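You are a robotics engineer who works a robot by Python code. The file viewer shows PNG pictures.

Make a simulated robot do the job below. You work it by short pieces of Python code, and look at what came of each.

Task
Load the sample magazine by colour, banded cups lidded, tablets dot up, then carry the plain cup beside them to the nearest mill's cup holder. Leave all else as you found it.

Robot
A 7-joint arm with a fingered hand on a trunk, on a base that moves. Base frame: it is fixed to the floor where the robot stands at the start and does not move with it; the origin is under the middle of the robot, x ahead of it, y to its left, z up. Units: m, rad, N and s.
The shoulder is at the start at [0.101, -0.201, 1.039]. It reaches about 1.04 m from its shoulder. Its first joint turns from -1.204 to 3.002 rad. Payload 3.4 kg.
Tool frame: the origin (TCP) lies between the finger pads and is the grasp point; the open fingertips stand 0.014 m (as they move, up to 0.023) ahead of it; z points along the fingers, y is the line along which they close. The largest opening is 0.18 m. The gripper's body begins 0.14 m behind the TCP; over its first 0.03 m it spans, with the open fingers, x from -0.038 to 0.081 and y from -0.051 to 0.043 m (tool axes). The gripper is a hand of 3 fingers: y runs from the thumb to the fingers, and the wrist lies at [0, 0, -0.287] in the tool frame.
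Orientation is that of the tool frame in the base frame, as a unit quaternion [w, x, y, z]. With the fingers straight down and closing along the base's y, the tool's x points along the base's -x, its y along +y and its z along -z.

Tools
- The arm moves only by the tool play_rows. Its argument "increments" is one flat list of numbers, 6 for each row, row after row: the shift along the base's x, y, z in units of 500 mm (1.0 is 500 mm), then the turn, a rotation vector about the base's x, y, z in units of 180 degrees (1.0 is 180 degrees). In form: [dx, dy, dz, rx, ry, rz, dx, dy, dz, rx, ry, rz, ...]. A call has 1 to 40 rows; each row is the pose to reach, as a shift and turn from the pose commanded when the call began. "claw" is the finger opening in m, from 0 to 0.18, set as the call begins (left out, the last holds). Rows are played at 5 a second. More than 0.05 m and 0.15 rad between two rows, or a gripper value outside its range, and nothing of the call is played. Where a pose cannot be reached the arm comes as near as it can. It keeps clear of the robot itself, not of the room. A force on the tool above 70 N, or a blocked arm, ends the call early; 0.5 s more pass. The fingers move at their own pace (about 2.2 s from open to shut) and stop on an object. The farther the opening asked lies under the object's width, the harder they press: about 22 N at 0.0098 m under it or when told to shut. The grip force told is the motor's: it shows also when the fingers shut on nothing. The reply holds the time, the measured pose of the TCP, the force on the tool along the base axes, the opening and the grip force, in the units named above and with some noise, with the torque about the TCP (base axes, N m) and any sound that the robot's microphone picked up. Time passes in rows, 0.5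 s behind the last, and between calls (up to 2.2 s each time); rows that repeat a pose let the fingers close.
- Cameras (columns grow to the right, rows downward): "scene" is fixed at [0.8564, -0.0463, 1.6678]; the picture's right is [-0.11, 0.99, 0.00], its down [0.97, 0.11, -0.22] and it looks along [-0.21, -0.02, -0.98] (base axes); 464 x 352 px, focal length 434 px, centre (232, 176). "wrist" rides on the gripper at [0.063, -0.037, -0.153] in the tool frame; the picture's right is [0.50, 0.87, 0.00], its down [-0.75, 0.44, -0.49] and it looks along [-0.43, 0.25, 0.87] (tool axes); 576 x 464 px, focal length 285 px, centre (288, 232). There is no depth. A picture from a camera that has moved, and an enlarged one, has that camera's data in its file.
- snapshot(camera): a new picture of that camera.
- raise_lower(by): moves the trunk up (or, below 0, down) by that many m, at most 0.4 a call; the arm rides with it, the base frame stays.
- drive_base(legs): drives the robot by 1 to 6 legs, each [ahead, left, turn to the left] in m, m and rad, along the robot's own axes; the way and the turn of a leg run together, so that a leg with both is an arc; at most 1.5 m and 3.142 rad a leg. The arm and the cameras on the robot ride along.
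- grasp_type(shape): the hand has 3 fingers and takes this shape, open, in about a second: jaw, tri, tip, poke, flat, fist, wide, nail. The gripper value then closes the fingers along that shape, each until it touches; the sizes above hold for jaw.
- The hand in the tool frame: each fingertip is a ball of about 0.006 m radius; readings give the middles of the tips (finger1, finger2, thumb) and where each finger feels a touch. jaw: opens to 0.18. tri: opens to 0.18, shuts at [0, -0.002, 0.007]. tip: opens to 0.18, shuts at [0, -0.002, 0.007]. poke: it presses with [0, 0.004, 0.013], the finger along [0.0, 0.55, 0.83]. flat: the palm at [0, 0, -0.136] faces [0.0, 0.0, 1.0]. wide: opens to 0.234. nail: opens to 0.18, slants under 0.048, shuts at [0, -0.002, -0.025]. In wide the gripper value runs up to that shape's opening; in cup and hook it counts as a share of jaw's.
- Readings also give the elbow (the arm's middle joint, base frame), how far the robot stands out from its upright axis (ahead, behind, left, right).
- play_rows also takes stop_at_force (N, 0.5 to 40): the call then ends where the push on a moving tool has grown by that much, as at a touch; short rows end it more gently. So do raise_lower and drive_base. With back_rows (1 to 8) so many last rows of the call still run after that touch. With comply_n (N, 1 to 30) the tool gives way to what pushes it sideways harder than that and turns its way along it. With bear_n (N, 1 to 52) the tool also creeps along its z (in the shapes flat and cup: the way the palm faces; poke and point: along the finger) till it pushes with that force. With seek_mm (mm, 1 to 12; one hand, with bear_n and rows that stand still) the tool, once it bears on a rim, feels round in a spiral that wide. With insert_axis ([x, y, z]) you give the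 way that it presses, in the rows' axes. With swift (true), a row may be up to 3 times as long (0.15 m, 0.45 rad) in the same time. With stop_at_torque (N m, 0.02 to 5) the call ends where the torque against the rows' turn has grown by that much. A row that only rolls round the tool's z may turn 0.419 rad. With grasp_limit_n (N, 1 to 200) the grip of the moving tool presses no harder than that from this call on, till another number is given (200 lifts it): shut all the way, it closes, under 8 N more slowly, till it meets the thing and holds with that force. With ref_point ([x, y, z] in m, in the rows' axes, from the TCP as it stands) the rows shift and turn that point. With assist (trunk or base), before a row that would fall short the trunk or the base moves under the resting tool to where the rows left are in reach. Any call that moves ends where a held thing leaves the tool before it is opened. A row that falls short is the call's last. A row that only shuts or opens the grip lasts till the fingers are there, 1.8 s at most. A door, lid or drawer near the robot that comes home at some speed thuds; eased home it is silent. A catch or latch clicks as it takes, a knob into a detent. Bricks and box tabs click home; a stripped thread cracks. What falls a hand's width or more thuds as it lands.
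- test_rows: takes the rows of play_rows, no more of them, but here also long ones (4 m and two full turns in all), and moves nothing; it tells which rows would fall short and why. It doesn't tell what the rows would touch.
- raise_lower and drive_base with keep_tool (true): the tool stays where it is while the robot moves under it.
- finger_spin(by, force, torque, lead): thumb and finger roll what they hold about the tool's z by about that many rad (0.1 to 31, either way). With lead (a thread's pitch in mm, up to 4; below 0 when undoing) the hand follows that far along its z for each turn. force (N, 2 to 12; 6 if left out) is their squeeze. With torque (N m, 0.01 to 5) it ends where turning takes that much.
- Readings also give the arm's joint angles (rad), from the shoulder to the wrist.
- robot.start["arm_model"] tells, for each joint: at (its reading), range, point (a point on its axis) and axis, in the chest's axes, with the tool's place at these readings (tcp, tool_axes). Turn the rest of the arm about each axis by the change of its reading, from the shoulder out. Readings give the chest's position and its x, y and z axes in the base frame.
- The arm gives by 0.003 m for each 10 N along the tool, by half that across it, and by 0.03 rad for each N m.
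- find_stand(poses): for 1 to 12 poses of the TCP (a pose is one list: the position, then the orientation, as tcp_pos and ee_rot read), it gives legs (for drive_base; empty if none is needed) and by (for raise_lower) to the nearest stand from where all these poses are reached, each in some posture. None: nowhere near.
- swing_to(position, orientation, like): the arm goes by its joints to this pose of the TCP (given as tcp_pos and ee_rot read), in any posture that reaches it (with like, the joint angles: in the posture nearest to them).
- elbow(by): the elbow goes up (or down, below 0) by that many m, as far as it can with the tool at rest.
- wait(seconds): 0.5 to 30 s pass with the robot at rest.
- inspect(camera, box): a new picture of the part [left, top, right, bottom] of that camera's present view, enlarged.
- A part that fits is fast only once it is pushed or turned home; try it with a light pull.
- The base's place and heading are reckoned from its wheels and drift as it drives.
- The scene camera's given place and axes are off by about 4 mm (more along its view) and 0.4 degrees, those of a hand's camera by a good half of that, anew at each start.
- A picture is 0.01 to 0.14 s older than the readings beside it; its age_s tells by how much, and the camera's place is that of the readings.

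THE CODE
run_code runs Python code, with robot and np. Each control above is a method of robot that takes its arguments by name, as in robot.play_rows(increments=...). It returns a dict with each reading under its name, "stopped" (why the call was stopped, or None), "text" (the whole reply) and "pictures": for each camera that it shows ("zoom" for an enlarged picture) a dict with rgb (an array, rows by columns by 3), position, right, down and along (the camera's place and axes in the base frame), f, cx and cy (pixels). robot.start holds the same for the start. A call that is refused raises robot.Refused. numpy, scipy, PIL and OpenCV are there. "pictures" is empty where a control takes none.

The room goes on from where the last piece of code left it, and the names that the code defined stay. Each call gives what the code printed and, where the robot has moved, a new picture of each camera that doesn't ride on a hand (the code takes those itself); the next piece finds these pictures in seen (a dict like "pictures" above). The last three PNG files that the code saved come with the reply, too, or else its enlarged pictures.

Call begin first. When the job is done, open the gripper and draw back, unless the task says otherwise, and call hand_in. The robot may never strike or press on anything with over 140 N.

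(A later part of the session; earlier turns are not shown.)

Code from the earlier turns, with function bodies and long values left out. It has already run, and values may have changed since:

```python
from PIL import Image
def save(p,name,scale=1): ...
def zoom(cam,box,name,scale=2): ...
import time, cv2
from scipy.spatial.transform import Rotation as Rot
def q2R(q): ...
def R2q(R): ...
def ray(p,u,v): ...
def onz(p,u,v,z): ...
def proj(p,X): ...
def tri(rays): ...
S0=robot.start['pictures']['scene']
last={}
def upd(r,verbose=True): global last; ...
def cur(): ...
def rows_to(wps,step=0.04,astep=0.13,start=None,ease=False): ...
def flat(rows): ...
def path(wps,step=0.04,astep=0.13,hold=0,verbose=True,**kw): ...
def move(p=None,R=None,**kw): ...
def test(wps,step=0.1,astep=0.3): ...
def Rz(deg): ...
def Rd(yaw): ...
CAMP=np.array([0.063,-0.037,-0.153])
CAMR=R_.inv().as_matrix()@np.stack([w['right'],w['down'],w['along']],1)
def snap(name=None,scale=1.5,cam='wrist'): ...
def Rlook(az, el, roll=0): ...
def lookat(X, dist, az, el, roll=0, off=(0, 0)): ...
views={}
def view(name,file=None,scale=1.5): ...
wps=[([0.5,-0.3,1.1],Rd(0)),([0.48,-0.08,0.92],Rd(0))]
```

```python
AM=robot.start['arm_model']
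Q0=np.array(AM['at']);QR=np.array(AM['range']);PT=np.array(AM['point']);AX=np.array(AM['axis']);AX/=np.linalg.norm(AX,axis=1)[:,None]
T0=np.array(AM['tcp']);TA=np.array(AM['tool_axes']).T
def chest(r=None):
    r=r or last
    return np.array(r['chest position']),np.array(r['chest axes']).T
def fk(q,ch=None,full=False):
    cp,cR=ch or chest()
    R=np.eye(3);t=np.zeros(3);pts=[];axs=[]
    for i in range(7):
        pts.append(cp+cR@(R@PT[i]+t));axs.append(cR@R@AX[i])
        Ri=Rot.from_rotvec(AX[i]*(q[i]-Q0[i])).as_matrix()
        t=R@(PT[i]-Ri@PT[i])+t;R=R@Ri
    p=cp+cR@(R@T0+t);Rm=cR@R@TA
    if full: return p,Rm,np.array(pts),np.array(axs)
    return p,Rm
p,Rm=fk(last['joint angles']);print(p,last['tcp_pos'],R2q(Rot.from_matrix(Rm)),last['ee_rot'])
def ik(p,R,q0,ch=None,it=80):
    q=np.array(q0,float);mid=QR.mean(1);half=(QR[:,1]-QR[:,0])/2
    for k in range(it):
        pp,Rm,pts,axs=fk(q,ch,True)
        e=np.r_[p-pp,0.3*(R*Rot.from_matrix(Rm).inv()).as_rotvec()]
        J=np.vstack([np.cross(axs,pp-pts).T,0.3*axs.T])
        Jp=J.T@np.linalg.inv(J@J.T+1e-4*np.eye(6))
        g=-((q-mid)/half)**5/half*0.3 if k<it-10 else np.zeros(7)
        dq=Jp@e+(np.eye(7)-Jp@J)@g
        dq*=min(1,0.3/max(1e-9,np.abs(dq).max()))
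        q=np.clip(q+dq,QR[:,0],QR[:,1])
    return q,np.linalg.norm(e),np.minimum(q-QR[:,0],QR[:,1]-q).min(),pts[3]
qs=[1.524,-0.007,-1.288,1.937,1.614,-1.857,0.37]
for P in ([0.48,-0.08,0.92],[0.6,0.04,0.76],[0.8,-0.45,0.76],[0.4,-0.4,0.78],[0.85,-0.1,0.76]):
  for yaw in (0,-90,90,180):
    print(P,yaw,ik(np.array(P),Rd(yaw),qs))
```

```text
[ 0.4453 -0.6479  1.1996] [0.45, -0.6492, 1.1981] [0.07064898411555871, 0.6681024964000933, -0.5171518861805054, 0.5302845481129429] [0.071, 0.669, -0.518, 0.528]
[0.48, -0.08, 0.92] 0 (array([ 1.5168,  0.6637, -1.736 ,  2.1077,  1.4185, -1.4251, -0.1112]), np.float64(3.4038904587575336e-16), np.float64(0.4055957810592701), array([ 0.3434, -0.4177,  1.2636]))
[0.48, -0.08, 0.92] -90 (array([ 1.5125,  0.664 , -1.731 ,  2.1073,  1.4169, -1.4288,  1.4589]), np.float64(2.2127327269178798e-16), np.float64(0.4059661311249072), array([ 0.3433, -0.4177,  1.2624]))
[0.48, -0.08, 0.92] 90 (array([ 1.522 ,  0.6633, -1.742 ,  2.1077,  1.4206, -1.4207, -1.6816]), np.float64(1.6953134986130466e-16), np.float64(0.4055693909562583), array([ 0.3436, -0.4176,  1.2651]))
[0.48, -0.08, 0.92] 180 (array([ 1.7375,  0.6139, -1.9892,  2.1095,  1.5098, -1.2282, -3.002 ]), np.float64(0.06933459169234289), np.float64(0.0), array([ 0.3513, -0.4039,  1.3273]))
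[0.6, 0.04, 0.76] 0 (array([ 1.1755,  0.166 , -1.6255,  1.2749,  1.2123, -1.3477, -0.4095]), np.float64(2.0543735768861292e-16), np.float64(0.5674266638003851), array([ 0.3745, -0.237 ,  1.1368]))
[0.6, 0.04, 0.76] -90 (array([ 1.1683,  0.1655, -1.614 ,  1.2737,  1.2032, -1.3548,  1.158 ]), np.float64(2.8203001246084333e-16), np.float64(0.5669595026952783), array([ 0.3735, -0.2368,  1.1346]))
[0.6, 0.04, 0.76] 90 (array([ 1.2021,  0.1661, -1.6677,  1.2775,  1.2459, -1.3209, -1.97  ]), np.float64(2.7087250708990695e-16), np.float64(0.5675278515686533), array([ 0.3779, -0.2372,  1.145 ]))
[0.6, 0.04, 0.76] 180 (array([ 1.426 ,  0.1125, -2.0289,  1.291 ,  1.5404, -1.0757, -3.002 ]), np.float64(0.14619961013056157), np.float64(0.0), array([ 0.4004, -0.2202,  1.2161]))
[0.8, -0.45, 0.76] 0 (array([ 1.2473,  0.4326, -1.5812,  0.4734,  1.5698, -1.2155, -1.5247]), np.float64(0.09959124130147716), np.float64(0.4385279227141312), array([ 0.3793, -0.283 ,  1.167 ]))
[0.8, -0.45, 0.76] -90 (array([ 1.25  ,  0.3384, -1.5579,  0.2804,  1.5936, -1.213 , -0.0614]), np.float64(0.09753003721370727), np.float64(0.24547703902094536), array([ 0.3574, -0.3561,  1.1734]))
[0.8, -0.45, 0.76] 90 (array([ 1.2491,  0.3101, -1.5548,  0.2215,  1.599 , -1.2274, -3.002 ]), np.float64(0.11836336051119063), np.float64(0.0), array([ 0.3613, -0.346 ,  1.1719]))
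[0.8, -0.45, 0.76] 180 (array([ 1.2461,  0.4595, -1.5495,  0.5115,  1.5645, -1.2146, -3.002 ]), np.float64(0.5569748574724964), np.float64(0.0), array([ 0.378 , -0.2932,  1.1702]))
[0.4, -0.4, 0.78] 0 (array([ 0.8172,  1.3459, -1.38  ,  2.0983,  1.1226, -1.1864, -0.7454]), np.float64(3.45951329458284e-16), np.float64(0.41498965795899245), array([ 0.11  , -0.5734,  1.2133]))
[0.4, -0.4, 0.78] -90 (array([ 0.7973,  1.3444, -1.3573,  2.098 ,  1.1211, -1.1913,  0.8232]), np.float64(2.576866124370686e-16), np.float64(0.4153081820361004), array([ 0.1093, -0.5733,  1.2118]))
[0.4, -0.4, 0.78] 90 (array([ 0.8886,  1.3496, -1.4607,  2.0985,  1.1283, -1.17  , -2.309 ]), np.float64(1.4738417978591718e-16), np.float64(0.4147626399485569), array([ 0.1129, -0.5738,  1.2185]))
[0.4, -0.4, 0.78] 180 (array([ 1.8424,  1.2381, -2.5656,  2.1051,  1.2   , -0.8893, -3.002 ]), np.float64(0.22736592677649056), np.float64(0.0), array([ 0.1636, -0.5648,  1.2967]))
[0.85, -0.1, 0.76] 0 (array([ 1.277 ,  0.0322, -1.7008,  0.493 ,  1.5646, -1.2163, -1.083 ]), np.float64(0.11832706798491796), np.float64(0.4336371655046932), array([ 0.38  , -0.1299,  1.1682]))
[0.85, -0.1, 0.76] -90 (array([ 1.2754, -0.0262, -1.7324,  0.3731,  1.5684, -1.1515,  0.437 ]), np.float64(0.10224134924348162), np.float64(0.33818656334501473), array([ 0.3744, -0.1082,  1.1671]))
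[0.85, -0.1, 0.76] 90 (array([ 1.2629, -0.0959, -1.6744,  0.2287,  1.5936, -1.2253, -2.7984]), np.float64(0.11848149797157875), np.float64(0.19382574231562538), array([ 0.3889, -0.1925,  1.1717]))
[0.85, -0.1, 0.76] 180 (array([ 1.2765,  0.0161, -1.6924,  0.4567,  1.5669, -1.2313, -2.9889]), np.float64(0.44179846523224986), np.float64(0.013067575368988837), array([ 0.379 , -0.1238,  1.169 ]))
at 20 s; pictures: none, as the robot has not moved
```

```python
cols=['purple','orange','blue','yellow','red','green']
wellpx=[(110,509),(191,536),(273,564),(356,592),(440,621),(525,649)]
ringpx=[(151,436),(230,462),(309,488),(390,515),(471,542),(553,569)]
for c,a,b in zip(cols,wellpx,ringpx): print(c,onz(S0,a[0]/2.5,a[1]/2.5,0.76),onz(S0,b[0]/2.5,b[1]/2.5,0.74))
cuppx=dict(purple=(791,184),yellow=(658,171),orange=(642,260),green=(526,253),red=(467,367),blue=(409,123),plain=(224,96))
for c,a in cuppx.items(): print(c,onz(S0,a[0]/2.5,a[1]/2.5,0.796))
print(onz(S0,366/2.5,246/2.5,0.74))
r=upd(robot.swing_to(position=[0.48,-0.15,1.05],orientation=R2q(Rd(0)),like=[1.5168,0.6637,-1.736,2.1077,1.4185,-1.4251,-0.1112]))
print(r['text'])
```

```text
purple [ 0.7617 -0.4567  0.76  ] [ 0.6921 -0.4433  0.74  ]
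orange [ 0.7766 -0.3843  0.76  ] [ 0.7072 -0.3703  0.74  ]
blue [ 0.792  -0.3118  0.76  ] [ 0.7221 -0.298   0.74  ]
yellow [ 0.8072 -0.2392  0.76  ] [ 0.7376 -0.2247  0.74  ]
red [ 0.8229 -0.1665  0.76  ] [ 0.7529 -0.1521  0.74  ]
green [ 0.8376 -0.0939  0.76  ] [ 0.768  -0.0795  0.74  ]
purple [0.419  0.0885 0.796 ]
yellow [ 0.4198 -0.0274  0.796 ]
orange [ 0.5033 -0.033   0.796 ]
green [ 0.5081 -0.1322  0.796 ]
red [ 0.6142 -0.1687  0.796 ]
blue [ 0.3989 -0.2494  0.796 ]
plain [ 0.3914 -0.4158  0.796 ]
[ 0.4954 -0.2835  0.74  ]
t 24.4 tcp [0.4808, -0.1501, 1.0489] q [-0.003, -0.002, 1.0, 0.0] F [-0.6, 0.1, 0.6] gap 0.1801 gf 0.0 stopped None
t: 24.4
tcp_pos: [0.4808, -0.1501, 1.0489]
ee_rot: [-0.003, -0.002, 1.0, 0.0]
force: [-0.6, 0.1, 0.6]
ft_torque: [0.02, -0.02, 0.01]
finger_gap: 0.1801
gripper_force: 0.0
shape: jaw
fingertips: [[0.0827, 0.0478, 0.0069], [-0.0827, 0.0481, 0.007], [0.0001, -0.096, 0.0073]]
joint angles: [1.595, 0.843, -1.468, 2.189, 1.642, -1.662, -0.223]
elbow: [0.3044, -0.468, 1.3095]
trunk travel left (down, up): [-0.4, 0.142]
robot x, y, heading: [-0.0021, 0.0019, 0.002]
stands out: [0.572, 0.256, 0.239, 0.544]
chest position: [0.0077, -0.0066, 1.2998]
chest axes: [[0.9999, 0.0, -0.0159], [0.0, 1.0, 0.0042], [0.0159, -0.0042, 0.9999]]
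at 24 s; pictures: scene
```

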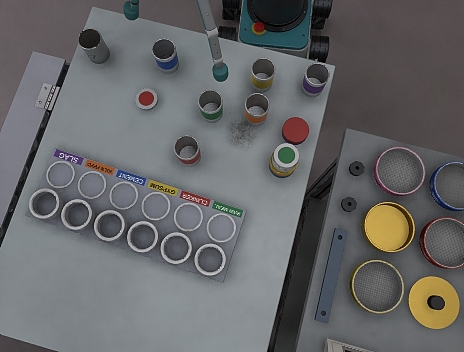

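```python
view('v1','a.png')
move([0.50,-0.08,0.87],Rd(0)); view('v2','b.png')
print(last['joint angles'],last['chest position'])
```

```text
t 25.9 tcp [0.4993, -0.0794, 0.8691] q [0.002, 0.003, 1.0, -0.001] F [-0.4, -1.2, 0.7] gap 0.1801 gf 0.1 stopped None
    ["joints allow a turn about the tool's z of: [3.491, -2.793]"]
[1.319, 0.642, -1.655, 2.014, 1.265, -1.45, -0.162] [0.0076, -0.0046, 1.3]
at 26 s; pictures: scene, a.png, b.png
```

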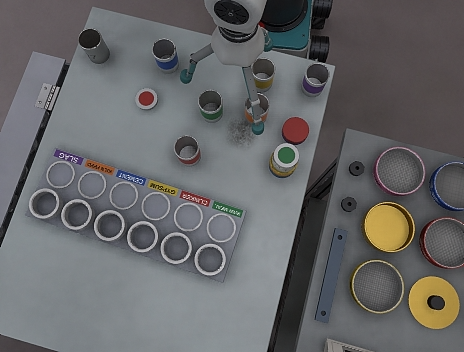

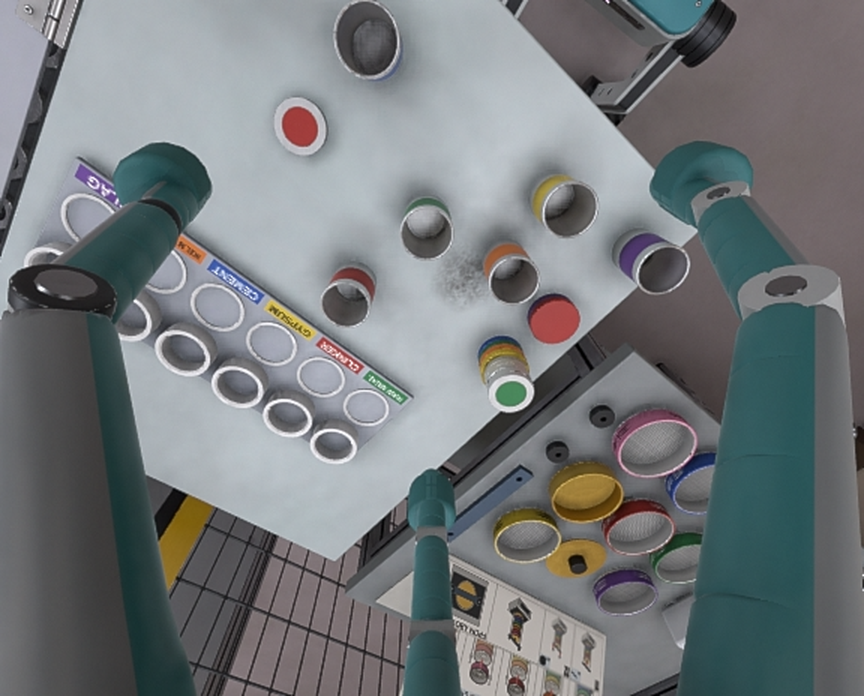

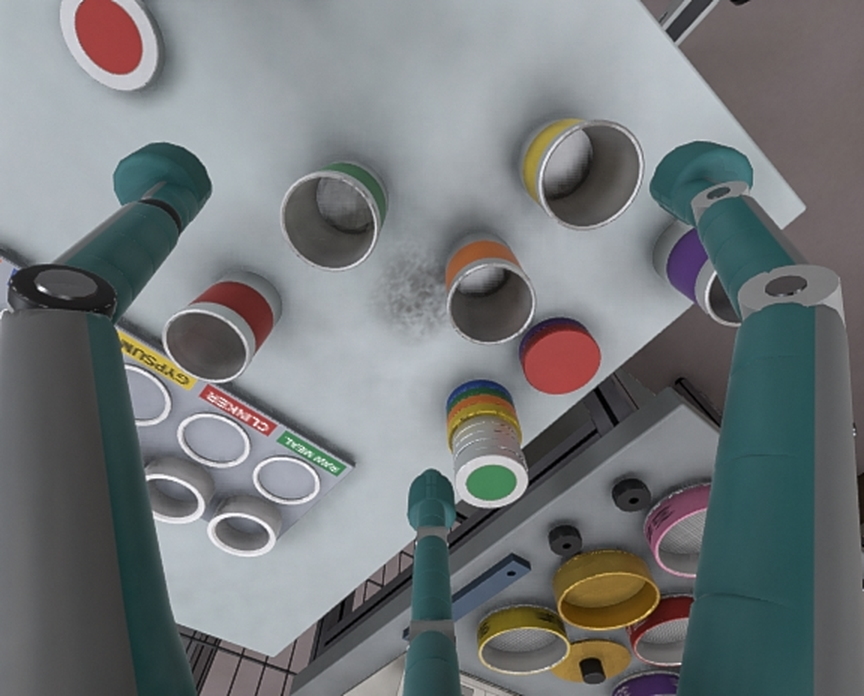

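```python
za=zoom('wrist',[280,240,400,345],'a.png',2)
zb=zoom('wrist',[315,195,415,275],'b.png',1.5)
zc=zoom('wrist',[80,260,240,385],'c.png',2)
```

```text
at 26 s; pictures: a.png, b.png, c.png
```

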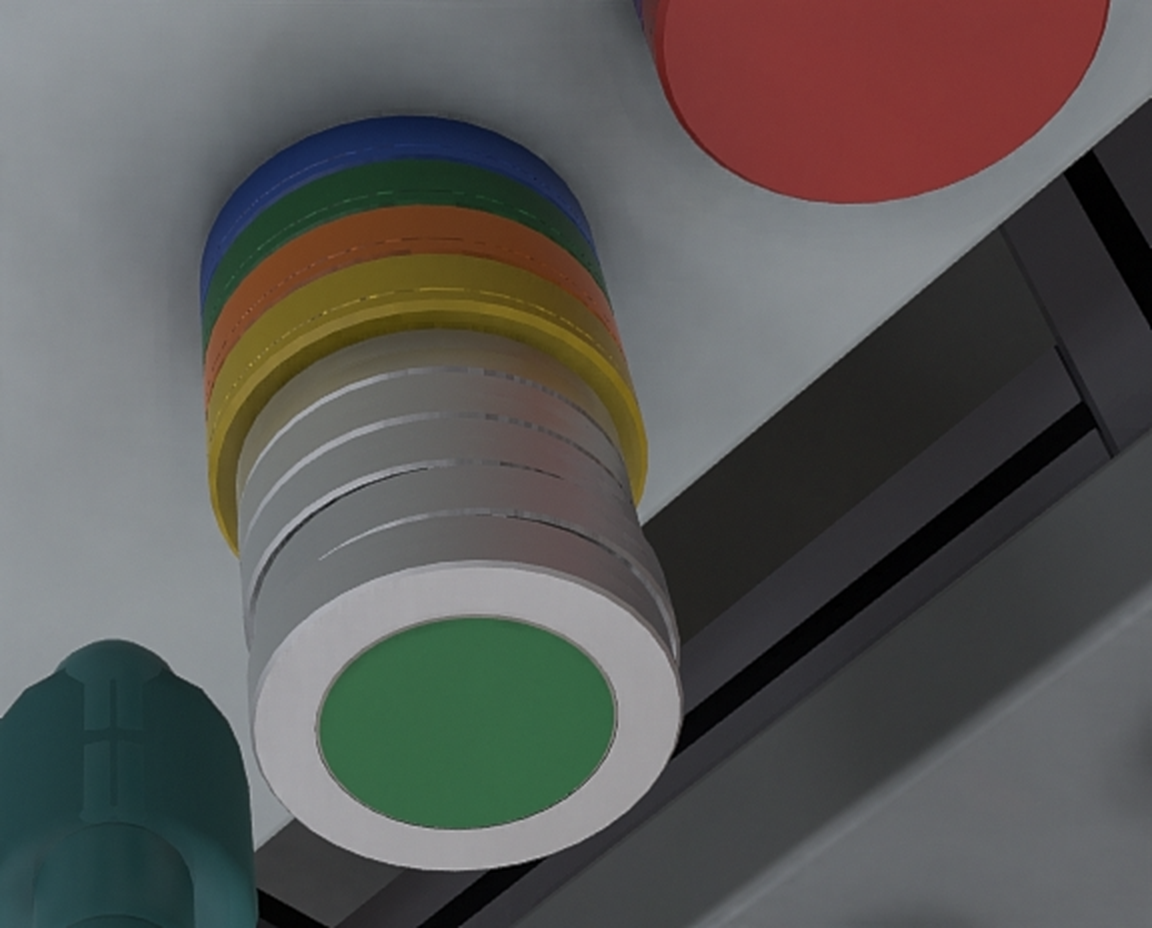

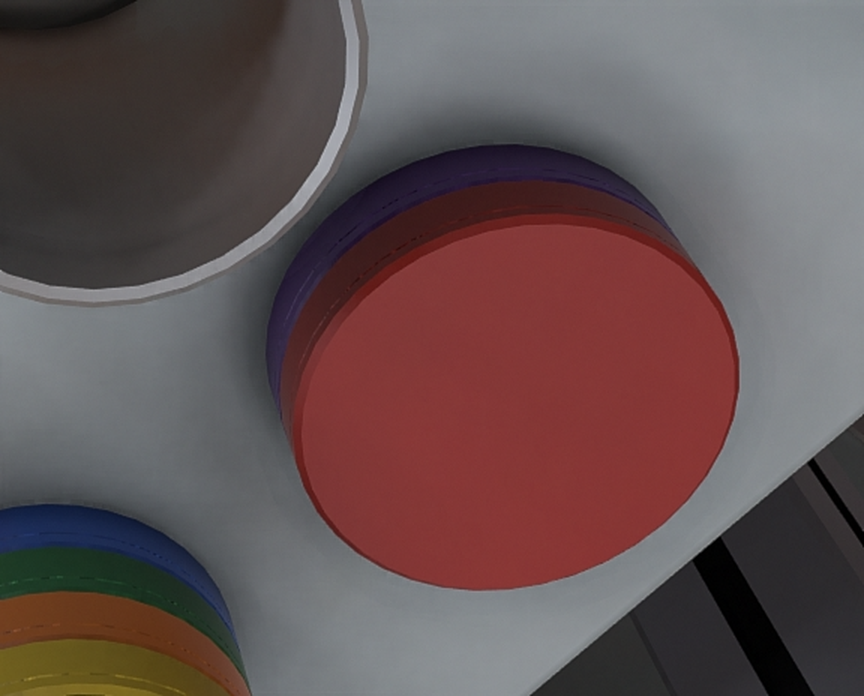

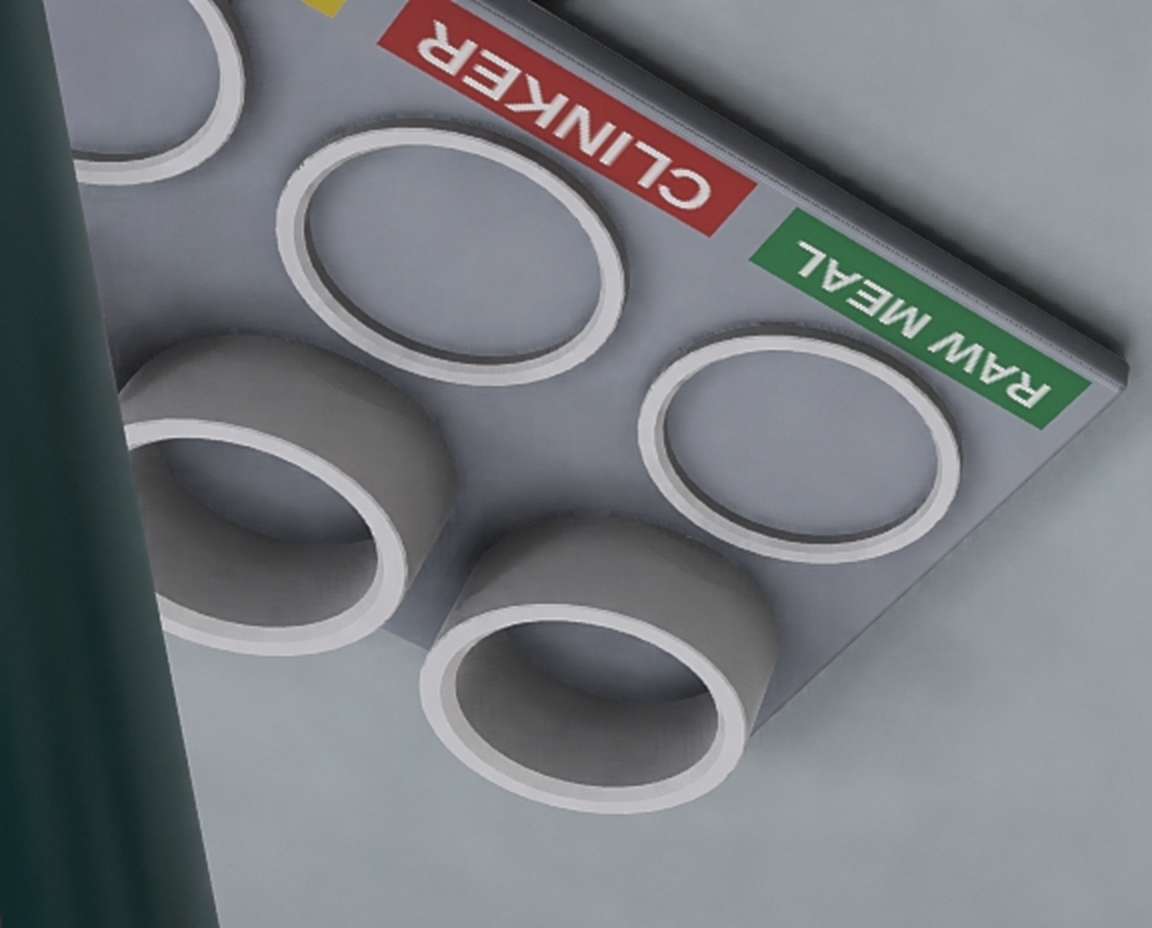

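```python
L=[]
for i in range(6):
    r=robot.inspect(camera='wrist',box=[280,240,400,345]); z=r['pictures']['zoom']; print(z['position'],z['along'],z['right'],z['f'],z['cx'],z['cy'],z['age_s'],[k for k in r if k not in('pictures',)])
for i in range(6):
    r=robot.wait(seconds=0.5); print(r['t'],r['tcp_pos'],r['ee_rot'],r['force'],r['joint angles'])
    z=snap(); print('     ',z['position'],z['along'])
print(r['text'])
```

```text
[ 0.4352 -0.1144  1.0209] [ 0.4304  0.2421 -0.8695] [-0.4942  0.8694 -0.0026] 1257.7 58.2 -35.4 0.044 ['stopped', 'text', '4.42 times; it has an f, cx and cy of its own']
[ 0.4352 -0.1144  1.0209] [ 0.4304  0.2421 -0.8695] [-0.4942  0.8694 -0.0026] 1257.7 58.2 -35.4 0.044 ['stopped', 'text', '4.42 times; it has an f, cx and cy of its own']
[ 0.4352 -0.1144  1.0209] [ 0.4304  0.2421 -0.8695] [-0.4942  0.8694 -0.0026] 1257.7 58.2 -35.4 0.044 ['stopped', 'text', '4.42 times; it has an f, cx and cy of its own']
[ 0.4352 -0.1144  1.0209] [ 0.4304  0.2421 -0.8695] [-0.4942  0.8694 -0.0026] 1257.7 58.2 -35.4 0.044 ['stopped', 'text', '4.42 times; it has an f, cx and cy of its own']
[ 0.4352 -0.1144  1.0209] [ 0.4304  0.2421 -0.8695] [-0.4942  0.8694 -0.0026] 1257.7 58.2 -35.4 0.044 ['stopped', 'text', '4.42 times; it has an f, cx and cy of its own']
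[ 0.4352 -0.1144  1.0209] [ 0.4304  0.2421 -0.8695] [-0.4942  0.8694 -0.0026] 1257.7 58.2 -35.4 0.044 ['stopped', 'text', '4.42 times; it has an f, cx and cy of its own']
26.4 [0.4991, -0.0797, 0.8692] [0.003, 0.003, 1.0, -0.001] [1.1, 0.3, 0.0] [1.318, 0.644, -1.655, 2.018, 1.264, -1.449, -0.162]
      [ 0.4347 -0.1168  1.0228] [ 0.4317  0.2427 -0.8688]
26.9 [0.499, -0.0799, 0.8689] [0.003, 0.003, 1.0, -0.001] [-0.1, -0.4, 0.2] [1.318, 0.644, -1.655, 2.016, 1.262, -1.447, -0.162]
      [ 0.4346 -0.117   1.0225] [ 0.4316  0.2428 -0.8688]
27.4 [0.4992, -0.0817, 0.8692] [0.003, 0.003, 1.0, -0.001] [-1.5, 0.1, -0.3] [1.318, 0.644, -1.655, 2.016, 1.264, -1.447, -0.162]
      [ 0.4347 -0.117   1.0225] [ 0.4316  0.2427 -0.8688]
27.9 [0.4992, -0.0816, 0.8692] [0.003, 0.003, 1.0, -0.001] [-0.5, 0.0, -0.3] [1.318, 0.644, -1.655, 2.016, 1.264, -1.447, -0.162]
      [ 0.4347 -0.1169  1.0225] [ 0.4316  0.2428 -0.8688]
28.5 [0.4992, -0.0816, 0.8692] [0.003, 0.003, 1.0, -0.001] [-0.3, 0.0, 0.3] [1.318, 0.644, -1.655, 2.016, 1.264, -1.447, -0.162]
      [ 0.4347 -0.1169  1.0225] [ 0.4316  0.2428 -0.8688]
29.0 [0.4992, -0.0816, 0.8692] [0.003, 0.003, 1.0, -0.001] [-0.1, 0.4, 0.2] [1.318, 0.644, -1.655, 2.016, 1.264, -1.447, -0.162]
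      [ 0.4347 -0.1169  1.0225] [ 0.4316  0.2428 -0.8688]
t: 29.0
tcp_pos: [0.4992, -0.0816, 0.8692]
ee_rot: [0.003, 0.003, 1.0, -0.001]
force: [-0.1, 0.4, 0.2]
mean force: [0.28, -0.21, -0.23]
ft_torque: [-0.01, 0.0, 0.03]
finger_gap: 0.1801
gripper_force: 0.1
shape: jaw
fingertips: [[0.0827, 0.0478, 0.0069], [-0.0827, 0.0481, 0.007], [0.0001, -0.096, 0.0073]]
joint angles: [1.318, 0.644, -1.655, 2.016, 1.264, -1.447, -0.162]
elbow: [0.3389, -0.4097, 1.2135]
trunk travel left (down, up): [-0.406, 0.136]
robot x, y, heading: [-0.0021, 0.0019, 0.002]
stands out: [0.592, 0.256, 0.239, 0.48]
chest position: [0.0073, -0.0049, 1.3]
chest axes: [[0.9999, 0.0001, -0.016], [0.0, 1.0, 0.0036], [0.016, -0.0036, 0.9999]]
at 29 s; pictures: scene, 057_zoom.png, 058_zoom.png, 059_zoom.png
```

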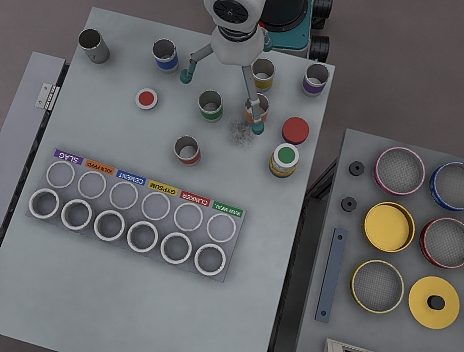

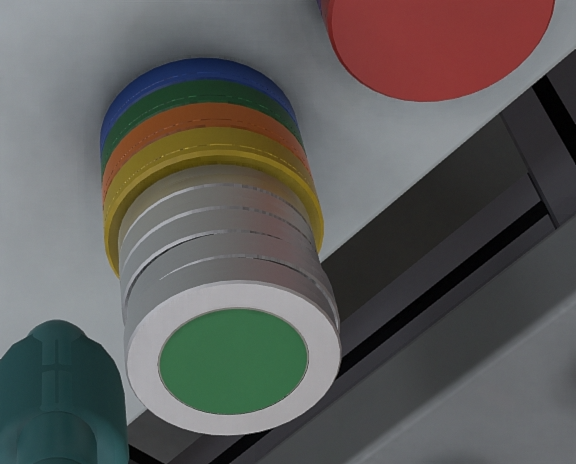

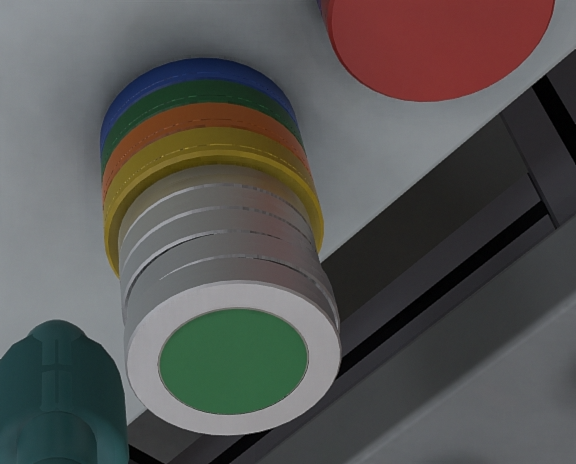

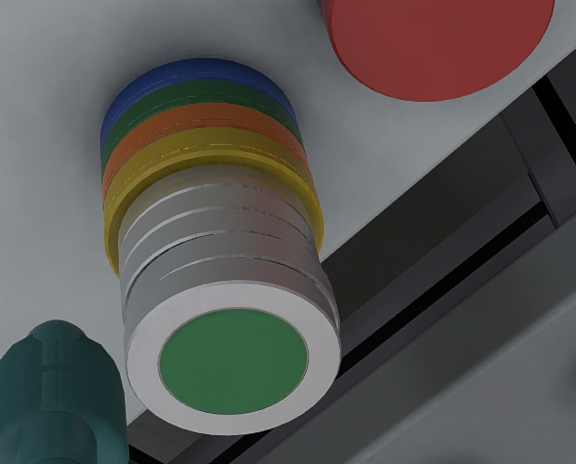

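```python
def gray(p): return cv2.cvtColor(p['rgb'].astype(np.uint8),cv2.COLOR_RGB2GRAY).astype(np.float32)
def insp(cam,box): return robot.inspect(camera=cam,box=[float(b) for b in box])['pictures']['zoom']
z2=insp('wrist',[280,240,400,345])
g0=cv2.resize(gray(za),(576,464))
print(cv2.phaseCorrelate(g0,gray(z2)))
def tcp_from_cam(z):
    C=np.stack([z['right'],z['down'],z['along']],1); Rm=C@CAMR.T
    return z['position']-Rm@CAMP
print(tcp_from_cam(za),tcp_from_cam(z2))
for i in range(8):
    r=robot.play_rows(increments=[0.001*(-1)**i,0,0,0,0,0]+[0.001*(-1)**i,0,0,0,0,0]*3); z3=insp('wrist',[280,240,400,345])
    print(r['t'],r['tcp_pos'],r['ee_rot'],tcp_from_cam(z3),fk(r['joint angles'],chest(r))[0],np.array(cv2.phaseCorrelate(gray(z2),gray(z3))[0]))
upd(r)
save(z3,'a.png',0.5)
```

```text
((-0.07622886935195083, -1.244412442052635), 0.9127144435765566)
[ 0.4992 -0.0779  0.8682] [ 0.4989 -0.0803  0.8699]
29.8 [0.5003, -0.0808, 0.8695] [0.003, 0.003, 1.0, -0.001] [ 0.4996 -0.0806  0.868 ] [ 0.4959 -0.0797  0.8709] [ 1.4451 -1.7132]
30.7 [0.4994, -0.0797, 0.8698] [0.003, 0.003, 1.0, -0.001] [ 0.5002 -0.0784  0.8699] [ 0.4959 -0.0796  0.8714] [-1.846  -5.5837]
31.6 [0.4994, -0.0797, 0.8697] [0.003, 0.003, 1.0, -0.001] [ 0.5    -0.0784  0.8699] [ 0.496  -0.0802  0.8713] [-1.8795 -5.0747]
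32.5 [0.4994, -0.0817, 0.8696] [0.003, 0.003, 1.0, -0.001] [ 0.4993 -0.0786  0.8713] [ 0.4958 -0.0795  0.8723] [-2.6852 -7.4306]
33.4 [0.4995, -0.0797, 0.872] [0.003, 0.003, 1.0, -0.001] [ 0.5001 -0.0783  0.87  ] [ 0.4965 -0.0799  0.8718] [-0.763  -9.5428]
34.3 [0.4994, -0.0797, 0.872] [0.003, 0.003, 1.0, -0.001] [ 0.5001 -0.0783  0.8699] [ 0.4965 -0.0799  0.8718] [-0.8488 -9.3721]
35.2 [0.4994, -0.0798, 0.872] [0.003, 0.003, 1.0, -0.001] [ 0.5001 -0.0783  0.8699] [ 0.4965 -0.0799  0.8718] [-0.7718 -9.3192]
36.1 [0.4998, -0.0799, 0.8699] [0.003, 0.003, 1.0, -0.001] [ 0.4987 -0.0792  0.8712] [ 0.4958 -0.0795  0.8723] [-2.6217 -5.5089]
t 36.1 tcp [0.4998, -0.0799, 0.8699] q [0.003, 0.003, 1.0, -0.001] F [0.2, 0.8, -0.4] gap 0.1801 gf 0.0 stopped None
at 36 s; pictures: scene, a.png
```

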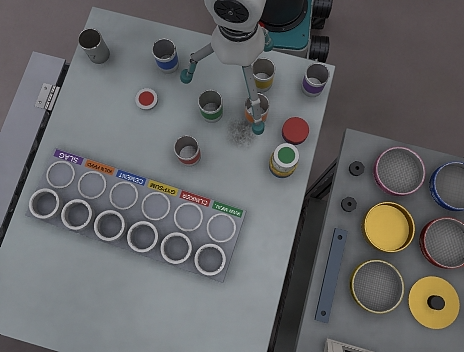

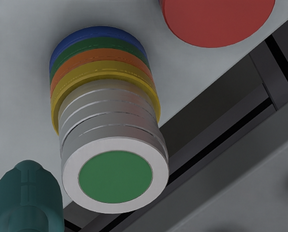

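```python
print(onz(S0,93,7,0.73),onz(S0,335,65,0.73),onz(S0,33,52,0.73),onz(S0,66,60,0.73))
wps=[([0.45,-0.2,1.0],Rd(0)),([0.3,-0.55,1.0],Rd(0)),([0.05,-0.62,0.95],Rd(0)),([0.03,-0.62,0.6],Rd(0))]
print(test(wps))
```

```text
[ 0.2728 -0.4509  0.73  ] [0.3592 0.1405 0.73  ] [ 0.4061 -0.5702  0.73  ] [ 0.4176 -0.4887  0.73  ]
would fall short: row 13 (row 13: joint 2, 3 at its end (1 is at the shoulder); short by 0.05 m and 0.0 rad; another posture of the arm reaches the last pose; with assist the robot looks for a place from which the rows are in reach)
fingertips at the last pose, as now bent (base frame): [[-0.054, -0.572, 0.594], [0.112, -0.572, 0.594], [0.03, -0.716, 0.594]]
at 36 s; pictures: scene
```

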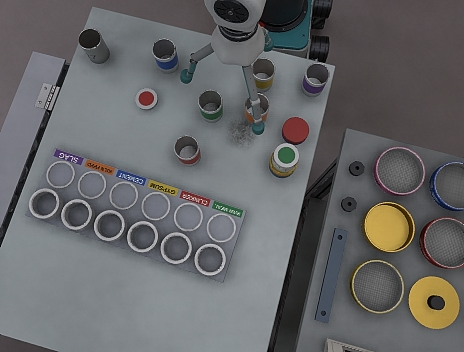

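```python
wps=[([0.45,-0.2,1.0],Rd(0)),([0.3,-0.55,1.0],Rd(0)),([0.08,-0.62,0.95],Rd(0))]
path(wps,step=0.045)
print(last['joint angles'])
wps=[([0.1,-0.62,0.62],Rd(0))]
print(test(wps))
R=Rlook(50,-35,180)
print(R.as_matrix(),test([([0.1,-0.62,0.62],R)]))
view('u1','a.png')
```

```text
t 41.6 tcp [0.0785, -0.6199, 0.9501] q [-0.001, -0.001, 1.0, 0.001] F [-0.1, 0.3, 0.2] gap 0.1801 gf 0.1 stopped None
    ["joints allow a turn about the tool's z of: [4.712, -1.222]"]
[1.468, 2.447, -1.745, 2.314, 1.463, -1.33, -1.698]
every row is in reach
fingertips at the last pose, as now bent (base frame): [[0.018, -0.572, 0.614], [0.184, -0.572, 0.614], [0.101, -0.716, 0.614]]
[[-0.8843 -0.3746  0.2786]
 [-0.2778  0.9019  0.3309]
 [-0.3752  0.2152 -0.9016]] every row is in reach
fingertips at the last pose, as now bent (base frame): [[0.012, -0.597, 0.594], [0.158, -0.551, 0.656], [0.139, -0.704, 0.594]]
at 42 s; pictures: scene, a.png
```

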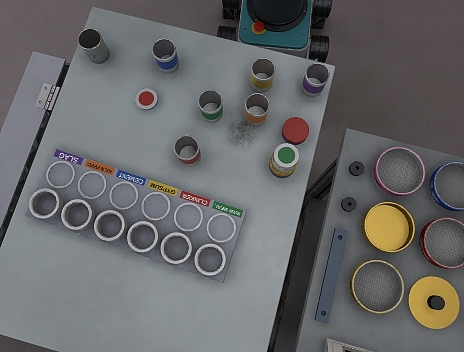

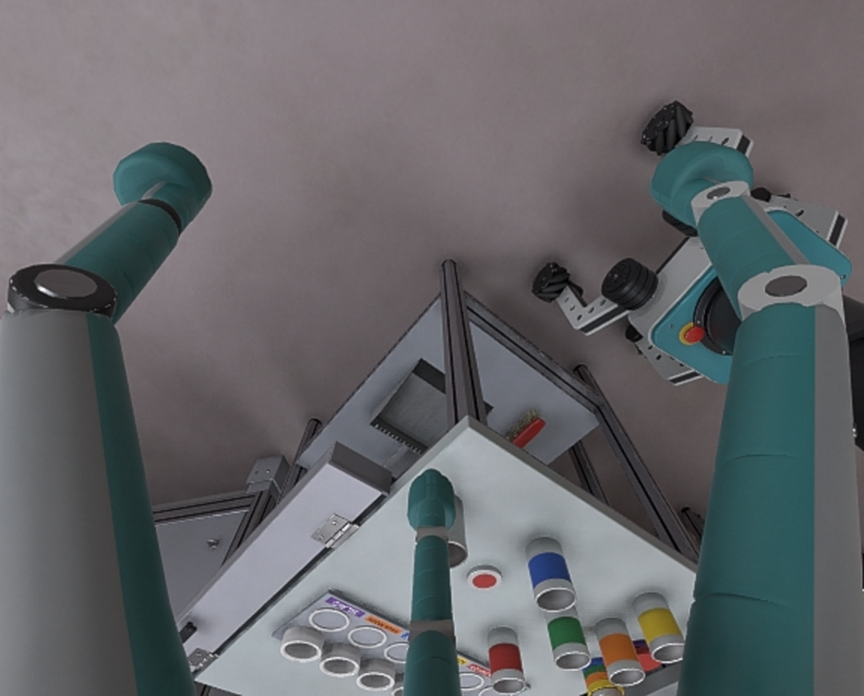

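```python
u=views['u1']
for n,px,z in [('wheelFR',(550,283),0.04),('leg1',(450,264),0),('leg2',(582,368),0),('wheelRR',(667,128),0.04),('shelf',(468,295),0.2),('shelf',(596,400),0.2),('basefront',(630,345),0.2)]:
    print(n,onz(u,px[0]/1.5,px[1]/1.5,z))
move([0.1,-0.62,0.62],Rlook(50,-35,180)); upd(robot.wait(seconds=0.5))
u2=view('u2'); Image.fromarray(u2['rgb'][::-1,::-1]).resize((1152,928),Image.LANCZOS).save('a.png')
```

```text
wheelFR [ 0.2089 -0.1824  0.04  ]
leg1 [ 0.3078 -0.429   0.    ]
leg2 [0.3855 0.0904 0.    ]
wheelRR [-0.2109 -0.1838  0.04  ]
shelf [ 0.2963 -0.3969  0.2   ]
shelf [0.3767 0.0512 0.2   ]
basefront [0.2087 0.0127 0.2   ]
t 44.2 tcp [0.1021, -0.6185, 0.6221] q [0.172, -0.17, 0.96, 0.143] F [-0.1, -0.1, -0.5] gap 0.1801 gf 0.1 stopped None
    ["joints allow a turn about the tool's z of: [5.76, -0.175]"]
t 44.7 tcp [0.1025, -0.6185, 0.6224] q [0.172, -0.169, 0.96, 0.144] F [1.0, -0.5, -0.6] gap 0.1801 gf 0.1 stopped None
at 45 s; pictures: scene, a.png
```

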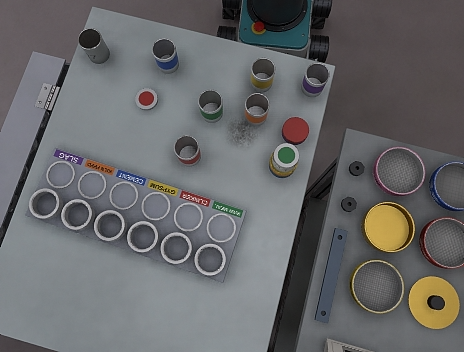

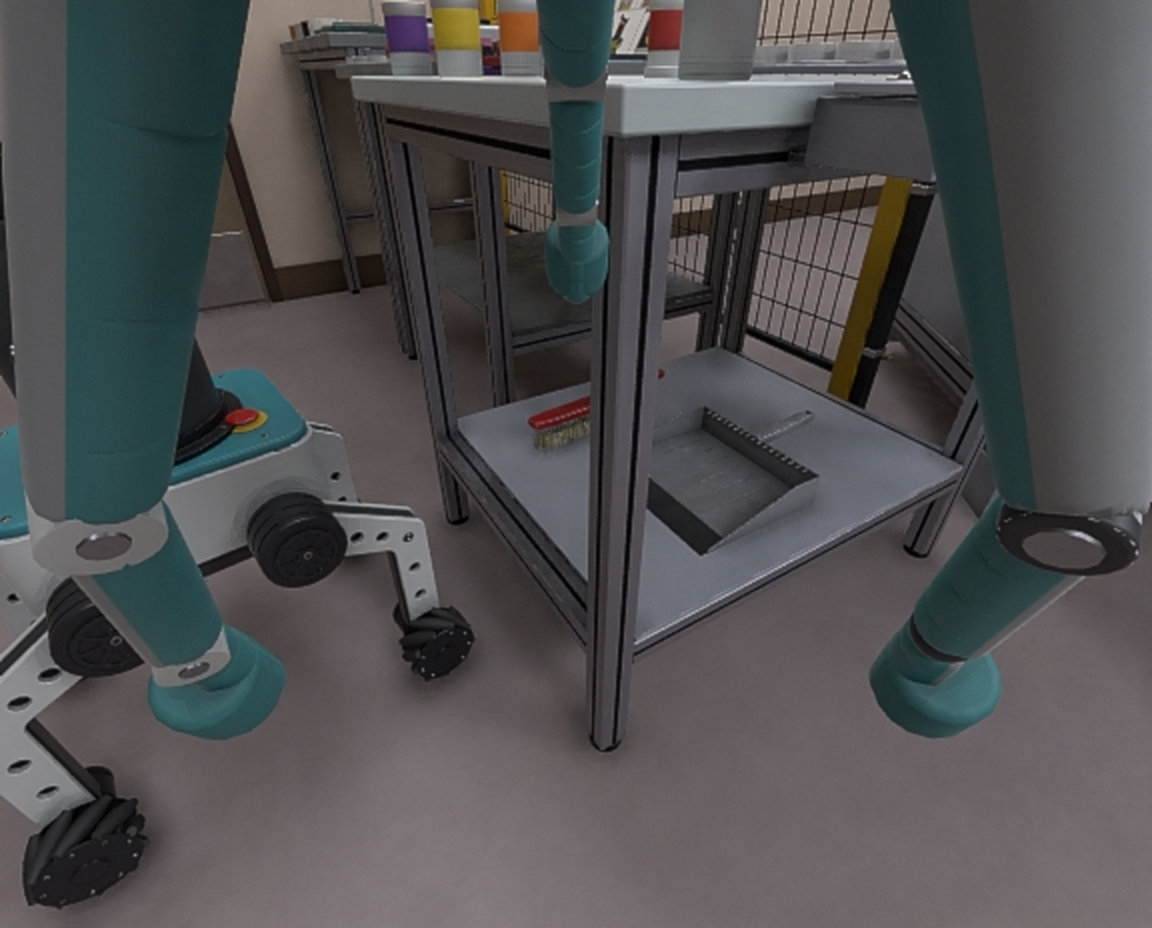

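```python
def f2(x,y): return (576-x/2,464-y/2)
print('leg1 foot',tri([ray(u,450/1.5,264/1.5),ray(u2,*f2(605,745))]))
print('leg2 foot',tri([ray(u,582/1.5,368/1.5),ray(u2,*f2(457,520))]))
print('wheel',tri([ray(u,548/1.5,281/1.5),ray(u2,*f2(447,650))]))
# rail on the plane through the legs' front faces
A=np.array([0.29,-0.429]);B=np.array([0.368,0.09]);n=np.array([B[1]-A[1],-(B[0]-A[0]),0]);n/=np.linalg.norm(n)
def onplane(p,u_,v_,n,d0):
    o,d=ray(p,u_,v_); return o+d*(d0-n@o)/(n@d)
for px in [(443,440),(438,468),(585,600),(585,648),(500,520),(500,548)]: print(px,onplane(u2,*f2(*px),n,n[:2]@A))
for px in [(425,520),(440,595),(408,537),(473,640)]: print(px,onplane(u2,*f2(*px),np.array([0,1.,0]),-0.17))
print(n,n[:2]@A)
```

```text
leg1 foot (array([ 0.3125, -0.4271, -0.0132]), [np.float64(0.0014417105837119372), np.float64(0.0014417105837120545)])
leg2 foot (array([0.3868, 0.0854, 0.0056]), [np.float64(0.003347371583655814), np.float64(0.003347371583655612)])
wheel (array([ 0.214 , -0.1841,  0.0229]), [np.float64(0.004003175831704566), np.float64(0.004003175831704545)])
(443, 440) [0.3577 0.0212 0.2336]
(438, 468) [0.3663 0.0785 0.1434]
(585, 600) [ 0.2934 -0.4062  0.2644]
(585, 648) [ 0.2932 -0.4077  0.1862]
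(500, 520) [ 0.326  -0.1898  0.2177]
(500, 548) [ 0.3275 -0.1793  0.157 ]
(425, 520) [ 0.2286 -0.17    0.2577]
(440, 595) [ 0.2292 -0.17    0.1196]
(408, 537) [ 0.2027 -0.17    0.2439]
(473, 640) [ 0.268  -0.17   -0.0099]
[ 0.9889 -0.1486  0.    ] 0.3505373370077677
at 45 s; pictures: none, as the robot has not moved
```

```python
wps=[([0.08,-0.62,0.8],Rd(0)),([0.08,-0.62,1.0],Rd(0)),([0.3,-0.55,1.02],Rd(0)),([0.5,-0.2,1.02],Rd(0))]
print(test(wps))
path(wps,step=0.045)
r=upd(robot.drive_base(legs=[[0.05,0,0]])); print(r['text'])
```

```text
every row is in reach
fingertips at the last pose, as now bent (base frame): [[0.415, -0.154, 1.012], [0.581, -0.153, 1.011], [0.499, -0.298, 1.012]]
t 50.9 tcp [0.497, -0.1989, 1.0174] q [-0.002, -0.001, 1.0, -0.001] F [0.0, 0.1, 0.4] gap 0.1801 gf 0.0 stopped None
    ["joints allow a turn about the tool's z of: [3.316, -2.618]"]
t 52.6 tcp [0.546, -0.1984, 1.0173] q [-0.003, -0.001, 1.0, -0.001] F [-0.5, 0.7, 0.2] gap 0.1801 gf 0.0 stopped None
t: 52.6
tcp_pos: [0.546, -0.1984, 1.0173]
ee_rot: [-0.003, -0.001, 1.0, -0.001]
force: [-0.5, 0.7, 0.2]
ft_torque: [0.03, -0.01, 0.0]
finger_gap: 0.1801
gripper_force: 0.0
shape: jaw
fingertips: [[0.0827, 0.0478, 0.0069], [-0.0827, 0.0481, 0.007], [0.0001, -0.096, 0.0073]]
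joint angles: [1.585, 0.934, -1.538, 2.147, 1.59, -1.606, -0.361]
elbow: [0.3294, -0.495, 1.297]
trunk travel left (down, up): [-0.402, 0.14]
robot x, y, heading: [0.0527, -0.0024, -0.005]
stands out: [0.59, 0.275, 0.239, 0.566]
chest position: [0.0574, -0.0063, 1.2962]
chest axes: [[0.9998, 0.0008, -0.0175], [-0.0007, 1.0, 0.0046], [0.0175, -0.0046, 0.9998]]
at 53 s; pictures: scene
```

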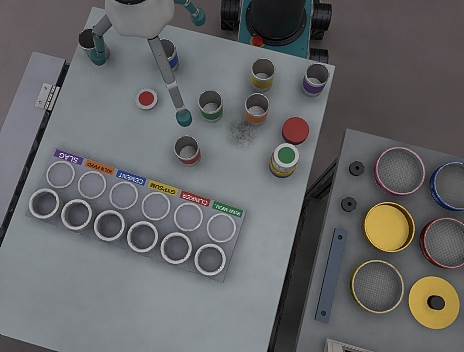

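```python
CH={}
CH[round(-last['trunk travel left (down, up)'][0],3)]=chest()
move([0.62,-0.15,0.95],Rd(0))
for i in range(4):
    r=upd(robot.raise_lower(by=-0.06,keep_tool=True)); h=round(-r['trunk travel left (down, up)'][0],3); CH[h]=chest(); print(h,r['chest position'],r['chest axes'][0],r['joint angles'],r['stands out'],r['robot x, y, heading'],r['elbow'])
pts={'gwell':[0.838,-0.094,0.85],'pwell':[0.762,-0.457,0.85],'gring':[0.768,-0.08,0.75],'pring':[0.69,-0.44,0.75],'bluecup':[0.399,-0.249,0.78],'bluecuphi':[0.399,-0.249,0.88],'yel':[0.42,-0.027,0.88],'pur':[0.419,0.088,0.88],'stack':[0.6,0.04,0.75]}
for h,ch in CH.items():
    print(h)
    for k,P in pts.items():
        q,e,m,el=ik(np.array(P),Rd(0),last['joint angles'],ch); print('   ',k,q,round(e,3),round(m,2),el)
```

```text
t 53.8 tcp [0.6208, -0.1525, 0.9493] q [0.0, -0.003, 1.0, 0.0] F [1.2, -0.4, 0.5] gap 0.1801 gf 0.1 stopped None
    ["joints allow a turn about the tool's z of: [3.491, -2.443]"]
t 55.4 tcp [0.6214, -0.1519, 0.9499] q [0.001, -0.003, 1.0, 0.001] F [0.3, 0.4, -0.7] gap 0.1801 gf 0.1 stopped None
0.342 [0.0654, -0.0058, 1.2366] [0.9991, 0.0009, -0.0434] [1.59, 0.738, -1.536, 1.909, 1.557, -1.595, -0.403] [0.664, 0.275, 0.239, 0.51] [0.0529, -0.0024, -0.005] [0.3861, -0.4384, 1.23]
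t 57.2 tcp [0.6212, -0.1515, 0.9494] q [0.001, -0.003, 1.0, 0.001] F [0.3, -0.4, -0.7] gap 0.1801 gf 0.0 stopped None
0.282 [0.0795, -0.0046, 1.1769] [0.9958, 0.0011, -0.0913] [1.714, 0.752, -1.468, 1.948, 1.655, -1.688, -0.372] [0.664, 0.274, 0.239, 0.516] [0.0528, -0.0024, -0.005] [0.4, -0.44, 1.1976]
t 59.0 tcp [0.6213, -0.152, 0.9496] q [0.001, -0.003, 1.0, 0.001] F [0.0, 0.2, -0.4] gap 0.1801 gf 0.0 stopped None
0.222 [0.1015, -0.0036, 1.1168] [0.9867, 0.0013, -0.1624] [1.857, 0.764, -1.382, 1.981, 1.761, -1.785, -0.328] [0.665, 0.274, 0.239, 0.523] [0.0528, -0.0024, -0.005] [0.4123, -0.441, 1.159]
t 60.6 tcp [0.6211, -0.1519, 0.9494] q [0.001, -0.003, 1.0, 0.0] F [0.6, -0.4, -0.1] gap 0.1801 gf 0.0 stopped None
0.162 [0.1288, -0.0038, 1.0577] [0.9675, 0.0017, -0.2528] [2.009, 0.764, -1.274, 2.004, 1.876, -1.894, -0.265] [0.664, 0.274, 0.239, 0.526] [0.0529, -0.0024, -0.005] [0.4376, -0.4457, 1.1178]
0.402
    gwell [ 1.3845  0.0011 -1.6645  0.4753  1.5604 -1.3427 -1.0844] 0.035 0.4 [ 0.4398 -0.1185  1.2138]
    pwell [ 1.3171  0.5267 -1.4188  0.5672  1.4293 -1.3856 -1.5339] 0.0 0.53 [ 0.4103 -0.3717  1.2071]
    gring [ 1.1995 -0.0098 -1.5228  0.5027  1.3314 -1.2623 -1.029 ] 0.0 0.39 [ 0.4296 -0.1697  1.1524]
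    pring [ 1.1079  0.7582 -1.4311  1.0513  1.3588 -1.237  -1.265 ] 0.0 0.77 [ 0.3426 -0.4471  1.16  ]
    bluecup [ 0.8477  1.1601 -1.5453  2.3411  0.8929 -1.3303 -0.3068] 0.0 0.17 [ 0.209  -0.5457  1.1714]
    bluecuphi [ 1.126   1.244  -1.565   2.5082  1.1355 -1.4435 -0.2775] 0.0 0.01 [ 0.211  -0.56    1.2258]
    yel [ 1.4133  0.5775 -1.8257  2.3341  1.2246 -1.4277  0.2304] 0.0 0.18 [ 0.4058 -0.3898  1.2287]
    pur [ 1.4639  0.2519 -1.8428  2.1388  1.3078 -1.3863  0.3574] 0.0 0.37 [ 0.4493 -0.2717  1.2406]
    stack [ 1.1502  0.239  -1.6755  1.4716  1.1605 -1.3387 -0.2659] 0.0 0.64 [ 0.4174 -0.2655  1.1314]
0.342
    gwell [ 1.4842 -0.0308 -1.6267  0.4161  1.5626 -1.4307 -1.1189] 0.019 0.37 [ 0.4502 -0.106   1.1845]
    pwell [ 1.4355  0.6696 -1.496   0.8378  1.4887 -1.4549 -1.4022] 0.0 0.55 [ 0.3979 -0.4191  1.181 ]
    gring [ 1.2995  0.1783 -1.5456  0.8996  1.3452 -1.3608 -0.8285] 0.0 0.58 [ 0.447  -0.2418  1.1183]
    pring [ 1.2264  0.8635 -1.4707  1.2355  1.3941 -1.3093 -1.187 ] 0.0 0.7 [ 0.3364 -0.477   1.1346]
    bluecup [ 1.0098  1.2272 -1.5518  2.47    1.0113 -1.4007 -0.2796] 0.0 0.04 [ 0.2131 -0.5568  1.1442]
    bluecuphi [ 1.3393  1.2929 -1.5597  2.5133  1.3185 -1.508  -0.2614] 0.041 0.0 [ 0.2124 -0.5667  1.1978]
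    yel [ 1.618   0.5797 -1.8135  2.4097  1.3976 -1.4102  0.273 ] 0.0 0.1 [ 0.4198 -0.3902  1.2295]
    pur [ 1.6515  0.2492 -1.8108  2.2074  1.4668 -1.3651  0.3938] 0.0 0.31 [ 0.4613 -0.2702  1.2431]
    stack [ 1.3099  0.283  -1.7143  1.6152  1.2662 -1.3668 -0.1852] 0.0 0.64 [ 0.4408 -0.2821  1.1186]
0.282
    gwell [ 1.5936  0.0133 -1.5265  0.5115  1.4989 -1.5374 -1.0722] 0.0 0.41 [ 0.4791 -0.1772  1.1514]
    pwell [ 1.6004  0.7657 -1.5688  1.0107  1.5529 -1.5174 -1.3248] 0.0 0.49 [ 0.394  -0.4478  1.1568]
    gring [ 1.4588  0.2847 -1.6062  1.1301  1.4335 -1.4098 -0.71  ] 0.0 0.6 [ 0.4653 -0.2813  1.0985]
    pring [ 1.3817  0.9585 -1.5101  1.3936  1.4401 -1.3816 -1.1272] 0.0 0.63 [ 0.3334 -0.5006  1.1082]
    bluecup [ 1.2062  1.2992 -1.5374  2.5133  1.1629 -1.4704 -0.2561] 0.043 0.0 [ 0.216  -0.5663  1.116 ]
    bluecuphi [ 1.5936  1.3426 -1.535   2.5133  1.5398 -1.5743 -0.2507] 0.071 0.0 [ 0.213  -0.572   1.1671]
    yel [ 1.8381  0.5841 -1.7685  2.4698  1.5898 -1.3957  0.2988] 0.0 0.04 [ 0.4288 -0.3904  1.2285]
    pur [ 1.8506  0.2511 -1.7511  2.2617  1.6344 -1.3539  0.4163] 0.0 0.25 [ 0.4693 -0.2695  1.2417]
    stack [ 1.497   0.3199 -1.7419  1.7482  1.3779 -1.3851 -0.1105] 0.0 0.62 [ 0.4642 -0.295   1.1089]
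0.222
    gwell [ 1.785   0.1827 -1.6219  0.8661  1.6367 -1.5768 -0.888 ] 0.0 0.43 [ 0.5003 -0.2417  1.133 ]
    pwell [ 1.8038  0.8516 -1.6348  1.163   1.6161 -1.5837 -1.2601] 0.0 0.42 [ 0.3937 -0.4718  1.1312]
    gring [ 1.6546  0.3703 -1.657   1.3258  1.5285 -1.4464 -0.6089] 0.0 0.56 [ 0.4856 -0.3126  1.0826]
    pring [ 1.5732  1.0518 -1.546   1.5442  1.4934 -1.4593 -1.0742] 0.0 0.55 [ 0.3329 -0.5215  1.0792]
    bluecup [ 1.4372  1.3909 -1.4834  2.5133  1.3663 -1.5392 -0.2406] 0.102 0.0 [ 0.2136 -0.5762  1.0861]
    bluecuphi [ 1.8619  1.3815 -1.4556  2.5133  1.8037 -1.6537 -0.2351] 0.086 0.0 [ 0.2191 -0.5754  1.1296]
    yel [ 2.0581  0.5909 -1.6724  2.5124  1.8018 -1.4048  0.3177] 0.0 0.0 [ 0.437  -0.3914  1.2187]
    pur [ 2.0497  0.2559 -1.6524  2.3001  1.8075 -1.3707  0.4369] 0.0 0.21 [ 0.4784 -0.2701  1.2305]
    stack [ 1.7098  0.3506 -1.7523  1.8756  1.4958 -1.3999 -0.037 ] 0.0 0.61 [ 0.4886 -0.3057  1.1   ]
0.162
    gwell [ 2.0001  0.2689 -1.67    1.0574  1.7434 -1.6127 -0.7867] 0.0 0.39 [ 0.5176 -0.275   1.1168]
    pwell [ 2.0298  0.9227 -1.6797  1.2891  1.6723 -1.6614 -1.2061] 0.0 0.35 [ 0.3967 -0.4911  1.1018]
    gring [ 1.8712  0.4364 -1.686   1.4874  1.6218 -1.4832 -0.5239] 0.0 0.52 [ 0.5056 -0.3372  1.0667]
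    pring [ 1.7903  1.1357 -1.568   1.6774  1.5522 -1.5479 -1.0282] 0.0 0.46 [ 0.335  -0.5389  1.0459]
    bluecup [ 1.6827  1.4767 -1.3521  2.5133  1.642  -1.612  -0.2341] 0.139 0.0 [ 0.2114 -0.5838  1.0493]
    bluecuphi [ 2.0935  1.387  -1.2891  2.5133  2.0952 -1.7497 -0.1956] 0.083 0.0 [ 0.2383 -0.5764  1.0873]
    yel [ 2.2447  0.5948 -1.51    2.5133  2.0182 -1.4614  0.3443] 0.005 0.0 [ 0.4499 -0.393   1.1922]
    pur [ 2.2264  0.2574 -1.5098  2.3114  1.9729 -1.4314  0.4669] 0.0 0.2 [ 0.4924 -0.2708  1.2042]
    stack [ 1.9333  0.3729 -1.7327  1.9843  1.6179 -1.4215  0.0293] 0.0 0.53 [ 0.5118 -0.3142  1.0886]
at 61 s; pictures: scene
```

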